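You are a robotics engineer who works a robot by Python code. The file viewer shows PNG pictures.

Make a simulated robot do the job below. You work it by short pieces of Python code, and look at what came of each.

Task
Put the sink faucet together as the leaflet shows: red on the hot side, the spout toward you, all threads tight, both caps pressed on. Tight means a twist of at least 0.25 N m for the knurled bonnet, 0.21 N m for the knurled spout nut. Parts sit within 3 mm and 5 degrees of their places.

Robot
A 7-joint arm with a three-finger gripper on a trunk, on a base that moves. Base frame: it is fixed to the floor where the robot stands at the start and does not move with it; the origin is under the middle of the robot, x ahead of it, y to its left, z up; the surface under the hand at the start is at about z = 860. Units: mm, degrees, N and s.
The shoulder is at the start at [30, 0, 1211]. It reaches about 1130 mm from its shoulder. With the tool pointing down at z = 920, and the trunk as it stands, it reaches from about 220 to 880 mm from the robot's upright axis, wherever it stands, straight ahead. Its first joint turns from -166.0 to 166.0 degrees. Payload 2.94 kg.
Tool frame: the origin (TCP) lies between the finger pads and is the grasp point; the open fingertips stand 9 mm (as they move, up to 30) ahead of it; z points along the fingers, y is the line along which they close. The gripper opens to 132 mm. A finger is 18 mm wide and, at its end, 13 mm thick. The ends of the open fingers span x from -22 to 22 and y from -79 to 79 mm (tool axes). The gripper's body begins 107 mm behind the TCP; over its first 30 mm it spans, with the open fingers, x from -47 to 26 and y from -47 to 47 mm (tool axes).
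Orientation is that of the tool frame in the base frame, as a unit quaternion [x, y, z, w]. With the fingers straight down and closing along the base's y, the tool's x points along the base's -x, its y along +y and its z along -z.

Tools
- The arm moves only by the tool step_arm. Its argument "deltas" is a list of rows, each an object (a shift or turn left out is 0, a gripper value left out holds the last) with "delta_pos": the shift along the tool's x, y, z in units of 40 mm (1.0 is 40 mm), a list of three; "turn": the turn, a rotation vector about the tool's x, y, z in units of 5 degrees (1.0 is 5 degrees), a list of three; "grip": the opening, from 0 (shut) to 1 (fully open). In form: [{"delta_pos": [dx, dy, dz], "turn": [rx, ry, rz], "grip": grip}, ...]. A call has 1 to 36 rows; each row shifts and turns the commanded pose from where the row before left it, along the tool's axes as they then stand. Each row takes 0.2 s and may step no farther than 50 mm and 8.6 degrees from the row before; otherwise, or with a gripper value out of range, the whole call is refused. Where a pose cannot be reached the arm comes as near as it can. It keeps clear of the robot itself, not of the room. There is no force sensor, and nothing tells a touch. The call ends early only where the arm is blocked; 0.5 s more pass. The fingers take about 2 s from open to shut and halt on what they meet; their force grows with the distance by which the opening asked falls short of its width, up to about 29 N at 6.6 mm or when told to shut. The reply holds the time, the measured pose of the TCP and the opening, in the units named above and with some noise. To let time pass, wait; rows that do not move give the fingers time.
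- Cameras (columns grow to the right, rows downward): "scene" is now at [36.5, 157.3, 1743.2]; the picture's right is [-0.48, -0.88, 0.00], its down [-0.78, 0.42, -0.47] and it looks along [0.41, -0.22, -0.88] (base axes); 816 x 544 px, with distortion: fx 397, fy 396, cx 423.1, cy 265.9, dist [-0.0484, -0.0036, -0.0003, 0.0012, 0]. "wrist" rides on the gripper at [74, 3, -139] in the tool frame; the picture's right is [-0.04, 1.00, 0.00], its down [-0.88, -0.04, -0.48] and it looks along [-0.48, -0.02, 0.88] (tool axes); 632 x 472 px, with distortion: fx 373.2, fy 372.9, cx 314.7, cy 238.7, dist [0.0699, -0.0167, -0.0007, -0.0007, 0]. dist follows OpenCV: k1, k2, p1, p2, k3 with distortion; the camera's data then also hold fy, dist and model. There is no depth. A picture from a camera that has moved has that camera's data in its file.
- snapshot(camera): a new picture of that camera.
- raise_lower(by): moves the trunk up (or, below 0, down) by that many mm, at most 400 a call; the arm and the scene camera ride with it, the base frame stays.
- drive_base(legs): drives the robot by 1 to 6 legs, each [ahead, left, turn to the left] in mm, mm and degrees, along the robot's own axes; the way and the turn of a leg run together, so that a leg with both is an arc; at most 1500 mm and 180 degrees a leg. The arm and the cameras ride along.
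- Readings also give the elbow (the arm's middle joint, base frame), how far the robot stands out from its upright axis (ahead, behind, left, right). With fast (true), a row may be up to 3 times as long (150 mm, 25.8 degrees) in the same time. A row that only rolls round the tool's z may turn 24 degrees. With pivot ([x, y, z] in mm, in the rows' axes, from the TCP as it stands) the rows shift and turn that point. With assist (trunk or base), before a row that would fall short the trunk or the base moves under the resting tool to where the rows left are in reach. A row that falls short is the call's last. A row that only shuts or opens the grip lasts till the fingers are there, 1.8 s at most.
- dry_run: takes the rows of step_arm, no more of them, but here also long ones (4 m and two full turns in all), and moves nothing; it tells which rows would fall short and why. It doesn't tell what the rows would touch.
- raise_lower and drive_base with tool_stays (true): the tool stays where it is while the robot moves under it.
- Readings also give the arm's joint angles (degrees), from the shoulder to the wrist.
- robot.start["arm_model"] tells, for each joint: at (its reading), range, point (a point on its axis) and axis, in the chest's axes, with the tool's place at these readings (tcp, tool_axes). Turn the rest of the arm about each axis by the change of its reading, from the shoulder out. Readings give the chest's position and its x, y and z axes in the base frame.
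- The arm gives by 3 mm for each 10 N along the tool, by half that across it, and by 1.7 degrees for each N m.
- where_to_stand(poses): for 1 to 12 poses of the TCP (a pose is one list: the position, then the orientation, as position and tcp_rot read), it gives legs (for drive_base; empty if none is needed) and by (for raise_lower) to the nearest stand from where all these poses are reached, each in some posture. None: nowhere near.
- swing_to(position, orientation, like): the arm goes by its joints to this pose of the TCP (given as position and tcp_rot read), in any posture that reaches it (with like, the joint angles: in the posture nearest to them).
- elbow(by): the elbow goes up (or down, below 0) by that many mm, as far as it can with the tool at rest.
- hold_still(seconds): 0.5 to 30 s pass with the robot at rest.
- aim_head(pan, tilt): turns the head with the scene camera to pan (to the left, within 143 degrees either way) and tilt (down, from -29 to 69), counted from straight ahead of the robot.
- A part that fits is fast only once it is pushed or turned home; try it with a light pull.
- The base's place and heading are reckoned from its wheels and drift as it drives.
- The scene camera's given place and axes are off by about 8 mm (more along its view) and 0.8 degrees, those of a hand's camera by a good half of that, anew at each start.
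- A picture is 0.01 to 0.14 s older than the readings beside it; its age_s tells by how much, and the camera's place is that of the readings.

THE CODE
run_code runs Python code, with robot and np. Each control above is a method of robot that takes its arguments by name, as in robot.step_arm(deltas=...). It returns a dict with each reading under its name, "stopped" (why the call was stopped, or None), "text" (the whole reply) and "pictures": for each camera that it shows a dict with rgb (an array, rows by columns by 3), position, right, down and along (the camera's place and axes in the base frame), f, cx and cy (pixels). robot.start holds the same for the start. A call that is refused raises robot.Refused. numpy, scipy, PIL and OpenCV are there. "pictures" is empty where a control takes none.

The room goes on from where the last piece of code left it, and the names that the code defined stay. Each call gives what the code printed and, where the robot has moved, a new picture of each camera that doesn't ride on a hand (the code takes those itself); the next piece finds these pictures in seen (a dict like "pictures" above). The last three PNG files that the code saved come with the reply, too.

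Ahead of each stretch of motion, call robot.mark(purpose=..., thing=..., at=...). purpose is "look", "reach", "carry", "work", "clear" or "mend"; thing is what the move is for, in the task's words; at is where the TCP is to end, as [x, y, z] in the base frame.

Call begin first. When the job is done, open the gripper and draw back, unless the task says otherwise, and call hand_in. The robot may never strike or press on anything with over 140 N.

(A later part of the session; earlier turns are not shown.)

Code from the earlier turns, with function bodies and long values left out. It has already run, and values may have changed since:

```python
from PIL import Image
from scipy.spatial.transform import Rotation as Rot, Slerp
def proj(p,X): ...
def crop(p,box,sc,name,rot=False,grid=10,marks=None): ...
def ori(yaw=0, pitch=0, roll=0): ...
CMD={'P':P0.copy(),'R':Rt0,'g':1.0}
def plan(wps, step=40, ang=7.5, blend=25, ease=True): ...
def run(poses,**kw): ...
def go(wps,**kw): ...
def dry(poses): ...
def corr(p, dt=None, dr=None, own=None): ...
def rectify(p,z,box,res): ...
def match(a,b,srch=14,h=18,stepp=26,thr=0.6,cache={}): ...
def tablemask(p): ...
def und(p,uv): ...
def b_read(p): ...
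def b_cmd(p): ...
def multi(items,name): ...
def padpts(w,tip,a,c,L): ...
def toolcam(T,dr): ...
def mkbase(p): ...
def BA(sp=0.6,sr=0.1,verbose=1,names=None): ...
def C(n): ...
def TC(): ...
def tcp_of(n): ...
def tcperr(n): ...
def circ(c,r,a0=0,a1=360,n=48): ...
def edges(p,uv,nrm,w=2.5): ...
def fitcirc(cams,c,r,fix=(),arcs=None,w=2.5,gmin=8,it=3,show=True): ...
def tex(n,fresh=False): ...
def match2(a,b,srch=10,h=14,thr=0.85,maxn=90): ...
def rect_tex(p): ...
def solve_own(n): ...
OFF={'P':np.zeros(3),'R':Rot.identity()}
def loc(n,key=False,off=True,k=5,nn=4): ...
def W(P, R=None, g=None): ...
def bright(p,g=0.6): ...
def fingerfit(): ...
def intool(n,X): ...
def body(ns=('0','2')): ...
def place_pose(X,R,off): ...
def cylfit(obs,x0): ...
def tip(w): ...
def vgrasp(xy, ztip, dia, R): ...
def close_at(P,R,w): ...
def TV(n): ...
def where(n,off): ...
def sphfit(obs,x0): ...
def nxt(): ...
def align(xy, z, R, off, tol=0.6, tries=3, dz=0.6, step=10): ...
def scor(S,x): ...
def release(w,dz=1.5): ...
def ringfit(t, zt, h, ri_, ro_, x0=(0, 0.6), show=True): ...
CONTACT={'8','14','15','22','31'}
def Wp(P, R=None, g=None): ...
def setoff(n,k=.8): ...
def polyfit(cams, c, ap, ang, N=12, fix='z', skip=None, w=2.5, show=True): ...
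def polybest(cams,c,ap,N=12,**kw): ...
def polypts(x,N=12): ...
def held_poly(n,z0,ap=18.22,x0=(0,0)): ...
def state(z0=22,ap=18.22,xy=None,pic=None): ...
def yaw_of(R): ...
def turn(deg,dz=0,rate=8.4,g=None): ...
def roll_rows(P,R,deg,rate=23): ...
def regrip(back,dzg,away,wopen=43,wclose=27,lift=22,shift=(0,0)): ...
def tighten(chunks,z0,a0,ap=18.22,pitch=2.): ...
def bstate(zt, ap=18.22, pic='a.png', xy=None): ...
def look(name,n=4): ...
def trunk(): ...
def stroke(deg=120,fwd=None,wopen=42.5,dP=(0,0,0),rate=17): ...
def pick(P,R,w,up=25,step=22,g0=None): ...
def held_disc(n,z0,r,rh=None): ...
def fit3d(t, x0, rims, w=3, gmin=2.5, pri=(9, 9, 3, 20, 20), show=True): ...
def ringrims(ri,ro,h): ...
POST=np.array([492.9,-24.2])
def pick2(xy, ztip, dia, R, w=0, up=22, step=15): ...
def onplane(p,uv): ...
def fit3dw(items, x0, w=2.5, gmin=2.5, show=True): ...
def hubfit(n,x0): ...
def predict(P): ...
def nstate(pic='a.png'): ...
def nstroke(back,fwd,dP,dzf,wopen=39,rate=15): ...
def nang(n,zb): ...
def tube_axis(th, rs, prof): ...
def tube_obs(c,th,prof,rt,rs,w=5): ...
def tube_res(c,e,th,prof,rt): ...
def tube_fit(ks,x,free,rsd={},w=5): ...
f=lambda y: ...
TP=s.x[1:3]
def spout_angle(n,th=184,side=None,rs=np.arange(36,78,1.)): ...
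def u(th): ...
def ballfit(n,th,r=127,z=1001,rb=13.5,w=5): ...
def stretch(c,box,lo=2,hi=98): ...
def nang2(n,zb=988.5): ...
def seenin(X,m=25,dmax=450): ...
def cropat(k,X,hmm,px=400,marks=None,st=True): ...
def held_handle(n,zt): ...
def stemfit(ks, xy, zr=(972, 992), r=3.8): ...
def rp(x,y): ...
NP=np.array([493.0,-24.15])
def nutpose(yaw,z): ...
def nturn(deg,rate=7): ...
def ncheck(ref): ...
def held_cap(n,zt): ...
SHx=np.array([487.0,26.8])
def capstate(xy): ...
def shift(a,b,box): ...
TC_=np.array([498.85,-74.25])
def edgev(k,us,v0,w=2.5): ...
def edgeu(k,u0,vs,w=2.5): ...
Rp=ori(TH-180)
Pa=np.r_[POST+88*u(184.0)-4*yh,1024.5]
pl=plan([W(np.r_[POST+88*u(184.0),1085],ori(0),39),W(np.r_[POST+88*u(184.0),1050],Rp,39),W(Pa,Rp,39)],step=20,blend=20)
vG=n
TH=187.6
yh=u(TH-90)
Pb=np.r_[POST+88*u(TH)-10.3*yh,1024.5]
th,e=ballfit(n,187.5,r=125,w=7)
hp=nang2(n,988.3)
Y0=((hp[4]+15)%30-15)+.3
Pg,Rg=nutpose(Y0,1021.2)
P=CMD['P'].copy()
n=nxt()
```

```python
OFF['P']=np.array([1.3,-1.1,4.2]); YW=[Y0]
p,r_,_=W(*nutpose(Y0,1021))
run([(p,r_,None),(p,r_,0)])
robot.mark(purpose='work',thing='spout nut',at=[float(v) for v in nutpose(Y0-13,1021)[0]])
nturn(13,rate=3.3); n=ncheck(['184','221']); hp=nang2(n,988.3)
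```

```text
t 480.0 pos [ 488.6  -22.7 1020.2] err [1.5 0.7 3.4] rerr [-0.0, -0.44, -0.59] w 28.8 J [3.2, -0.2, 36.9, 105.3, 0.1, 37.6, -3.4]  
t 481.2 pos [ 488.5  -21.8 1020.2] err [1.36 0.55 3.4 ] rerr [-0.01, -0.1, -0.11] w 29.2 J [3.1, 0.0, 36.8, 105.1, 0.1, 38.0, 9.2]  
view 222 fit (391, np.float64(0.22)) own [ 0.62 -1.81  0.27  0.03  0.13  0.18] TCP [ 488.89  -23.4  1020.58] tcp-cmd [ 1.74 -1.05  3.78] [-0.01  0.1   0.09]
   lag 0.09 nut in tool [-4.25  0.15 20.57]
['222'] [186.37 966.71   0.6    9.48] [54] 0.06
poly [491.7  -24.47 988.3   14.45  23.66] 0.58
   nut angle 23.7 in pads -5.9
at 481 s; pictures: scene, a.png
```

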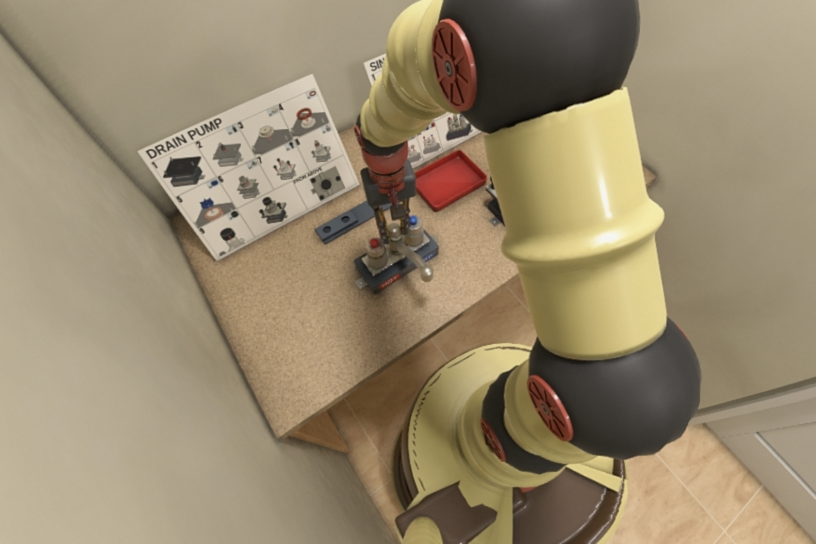

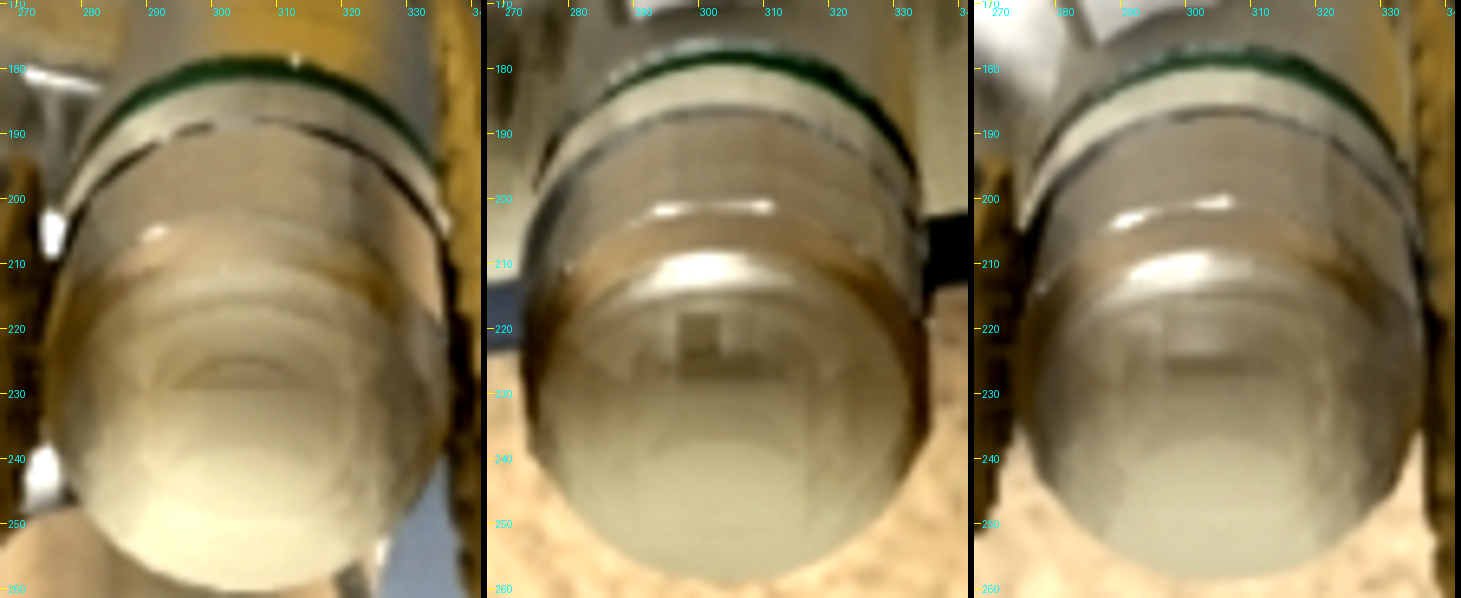

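```python
OFF['P']=np.array([1.5,-1.1,4.0])
nturn(29,rate=6); n=ncheck(['184','222']); hp=nang2(n,988.3)
```

```text
t 482.6 pos [ 488.7  -21.4 1021. ] err [ 0.85 -1.17  4.  ] rerr [0.06, -0.25, 0.07] w 29.2 J [2.8, -0.2, 36.8, 105.4, 0.4, 37.7, 38.0]  
view 223 fit (349, np.float64(0.25)) own [-0.07 -0.05 -0.06  0.05 -0.04  0.09] TCP [ 488.52  -20.72 1020.59] tcp-cmd [ 0.66 -0.49  3.59] [ 0.19 -0.28  0.18]
   lag 0.18 nut in tool [-5.63  0.27 20.6 ]
['223'] [185.02 966.71   0.6    9.48] [53] 0.04
poly [491.91 -23.94 988.3   14.45  24.46] 0.67
   nut angle 24.5 in pads -5.6
at 483 s; pictures: scene, a.png
```

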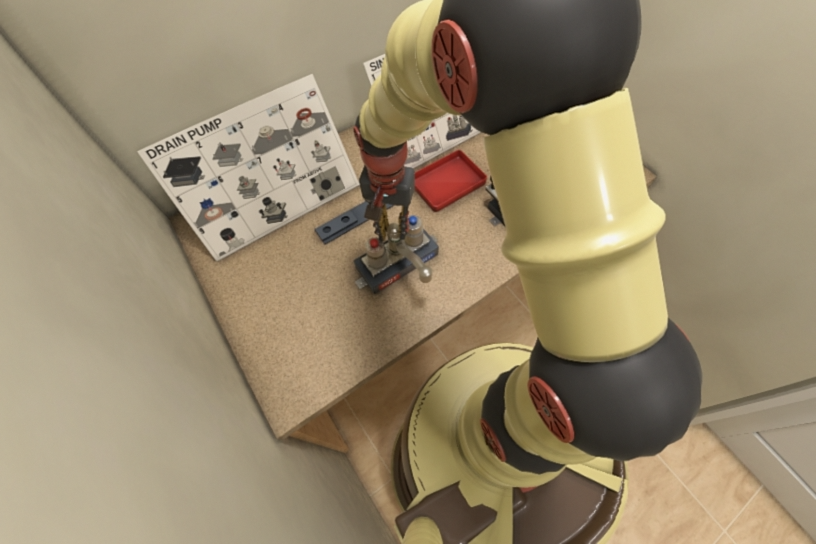

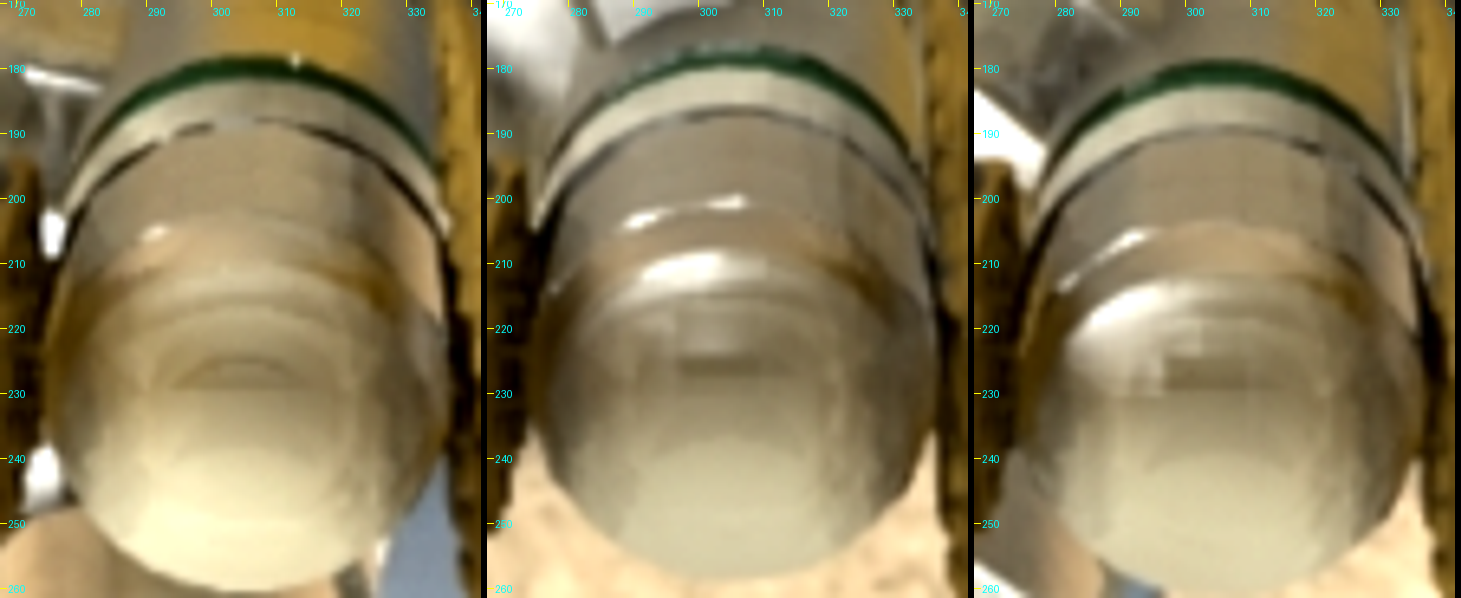

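```python
robot.mark(purpose='clear',thing='spout nut',at=[440.,-35.,1130.])
R=CMD['R']; P0=CMD['P']+R.apply([-1.0,0,0])
run([(P0,R,34/132),(P0,R,None),(P0,R,None),(P0+R.apply([-2,0,0])+[0,0,8],R,None),(P0+R.apply([-3,0,0])+[0,0,24],R,None)]) 
go([(P0+[0,-2,50],None,None),Wp([425,-33,1115],ori(-8),70)],step=26,blend=25)
n=nxt(); loc(n); vH=n
th,e=ballfit(n,184.8,r=125); tube_fit([n],np.r_[184.8,TP,9.48],[0],w=4); hp=nang2(n,988.3)
for xy in (SHx,TC_):
    try: fitcirc([C(n)],[*xy,998.7],8.85,fix='r',w=3,gmin=3); fitcirc([C(n)],[*xy,998.7],8.85,fix='z',w=3,gmin=3)
    except Exception as ex: print(ex)
Image.fromarray(bright(C(n),.85)['rgb']).resize((1264,944),Image.BICUBIC).save('a.png')
```

```text
t 484.8 pos [ 492.   -25.3 1045.7] err [ 1.14 -2.43  4.71] rerr [0.21, -0.18, -0.55] w 33.4 J [3.3, -1.3, 35.1, 105.0, 0.4, 40.9, 38.4]  
t 486.5 pos [ 424.9  -33.8 1114.6] err [ 0.22 -1.83  3.24] rerr [0.2, -0.47, -0.38] w 69.5 J [5.1, -13.7, 31.8, 113.8, 0.3, 47.6, 3.1]  
view 224 fit (414, np.float64(0.2)) own [-0.    0.38  0.88 -0.   -0.02  0.02] TCP [ 425.26  -33.12 1115.33] tcp-cmd [ 0.57 -1.15  3.97] [ 0.16 -0.48 -0.35]
ball [ 367.7   -33.64 1001.  ] rb 12.78 r 125.6 angle 184.31 0.05
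['224'] [184.3  966.71   0.6    9.48] [51] 0.12
poly [493.01 -24.2  988.3   14.45  23.16] 0.35
   nut angle 23.2 in pads -1.5
circle [ 483.88   26.06 1002.26    8.85] n [42] med 0.52
circle [485.75  26.64 998.7    8.98] n [42] med 0.52
circle [499.33 -74.41 997.94   8.85] n [58] med 0.05
circle [498.89 -74.23 998.7    8.82] n [58] med 0.05
at 487 s; pictures: scene, a.png
```

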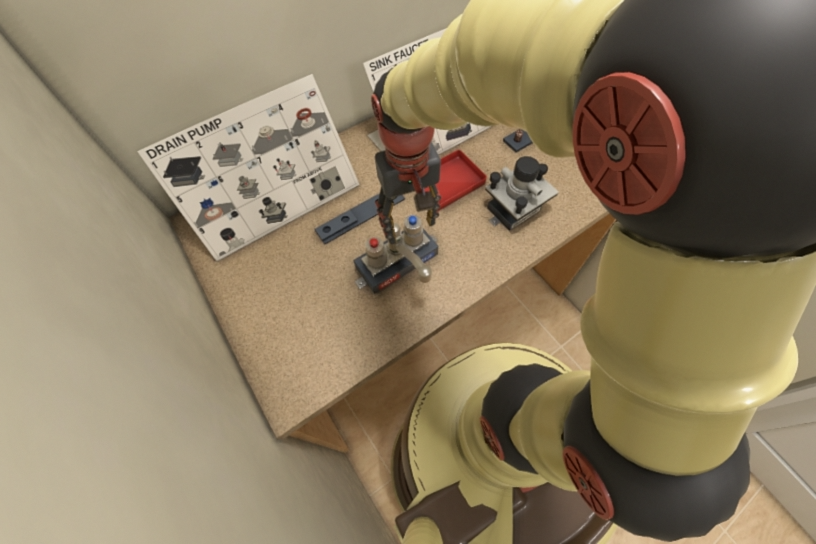

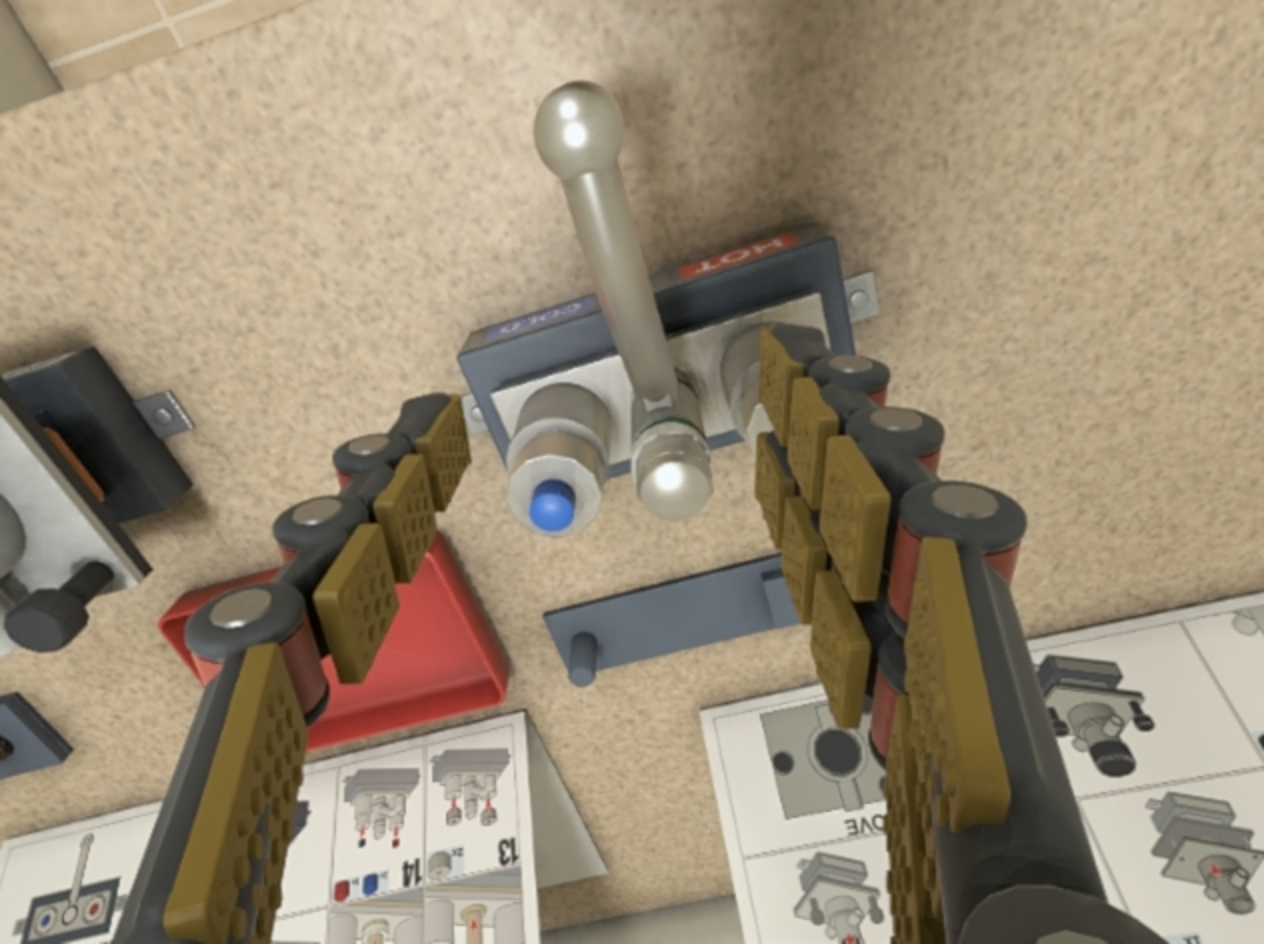

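```python
r=robot.snapshot(camera='scene'); sc=r['pictures']['scene']
crop(sc,(340,200,460,300),8,'a.png')
im=sc['rgb'].astype(float)
def cen(box,f):
    s=im[box[1]:box[3],box[0]:box[2]]; w=np.clip(f(s)-25,0,None); yy,xx=np.mgrid[box[1]:box[3],box[0]:box[2]]; return np.round([(w*xx).sum()/w.sum(),(w*yy).sum()/w.sum()],2)
print('red',cen((364,234,384,253),lambda s:s[...,0]-1.5*s[...,1]),'blue',cen((403,212,422,230),lambda s:s[...,2]-s[...,0]))
for k in ['221','222','223']:
    try: print(k,end=' '); fitcirc([C(k)],[487.3,26.7,998.7],8.85,fix='zr',w=2,gmin=4)
    except Exception as ex: print(ex)
multi([cropat(k,[487.3,26.7,993],26,px=420,st=False,marks=circ([487.32,26.7,998.7],8.85,0,360,20)) for k in ['221','222','223']],'b.png')
```

```text
red [373.4  242.04] blue [412.25 219.17]
221 circle [487.23  26.91 998.7    8.85] n [46] med 0.26
222 circle [487.25  26.87 998.7    8.85] n [58] med 0.16
223 circle [487.29  26.8  998.7    8.85] n [54] med 0.17
at 487 s; pictures: a.png, b.png
```

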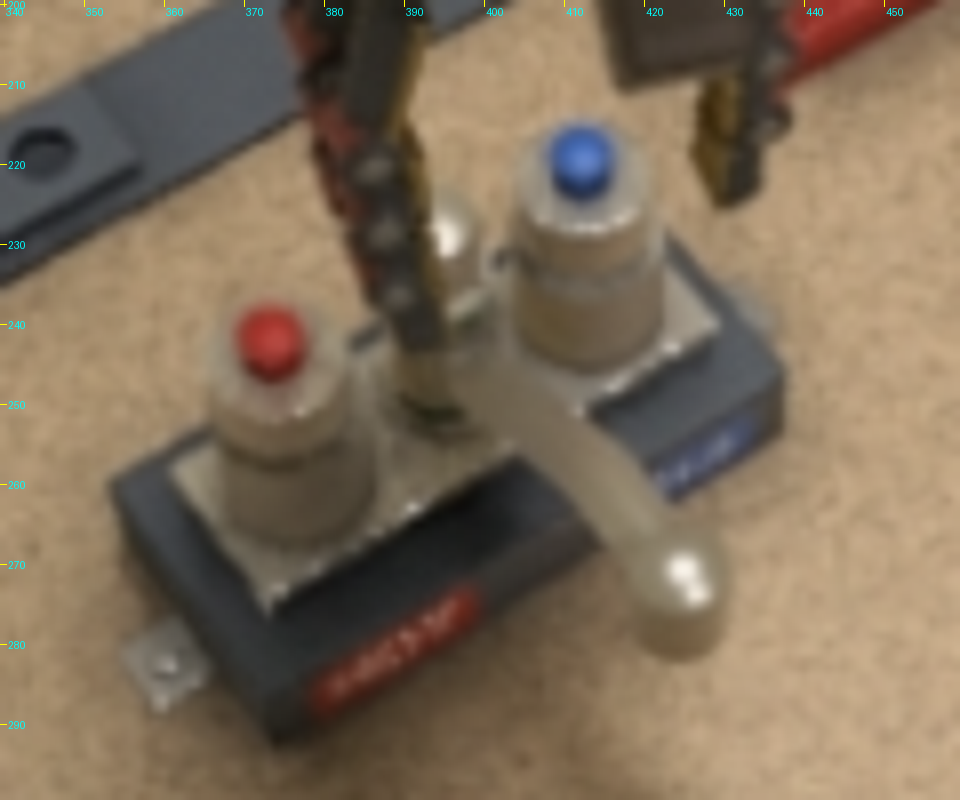

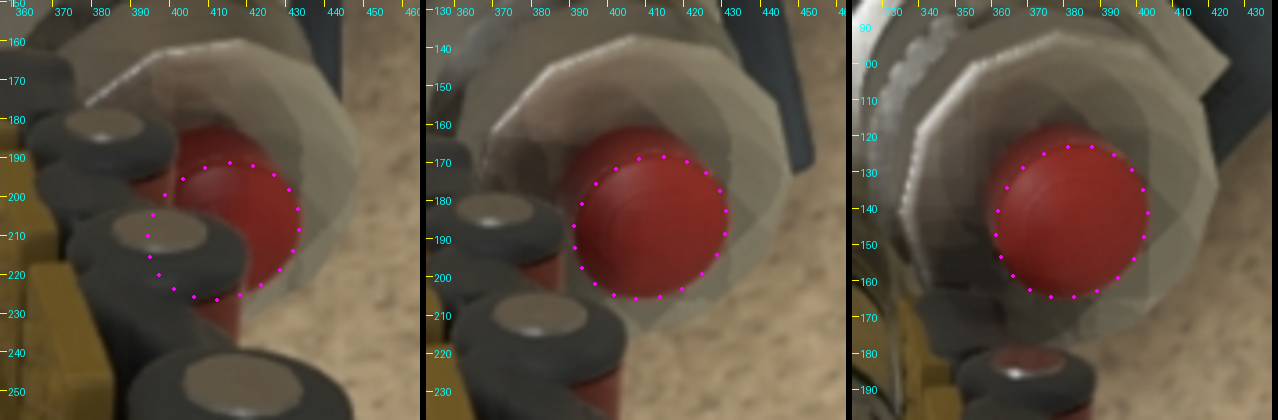

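Request:
hand_in()

```text
Handed in.
```

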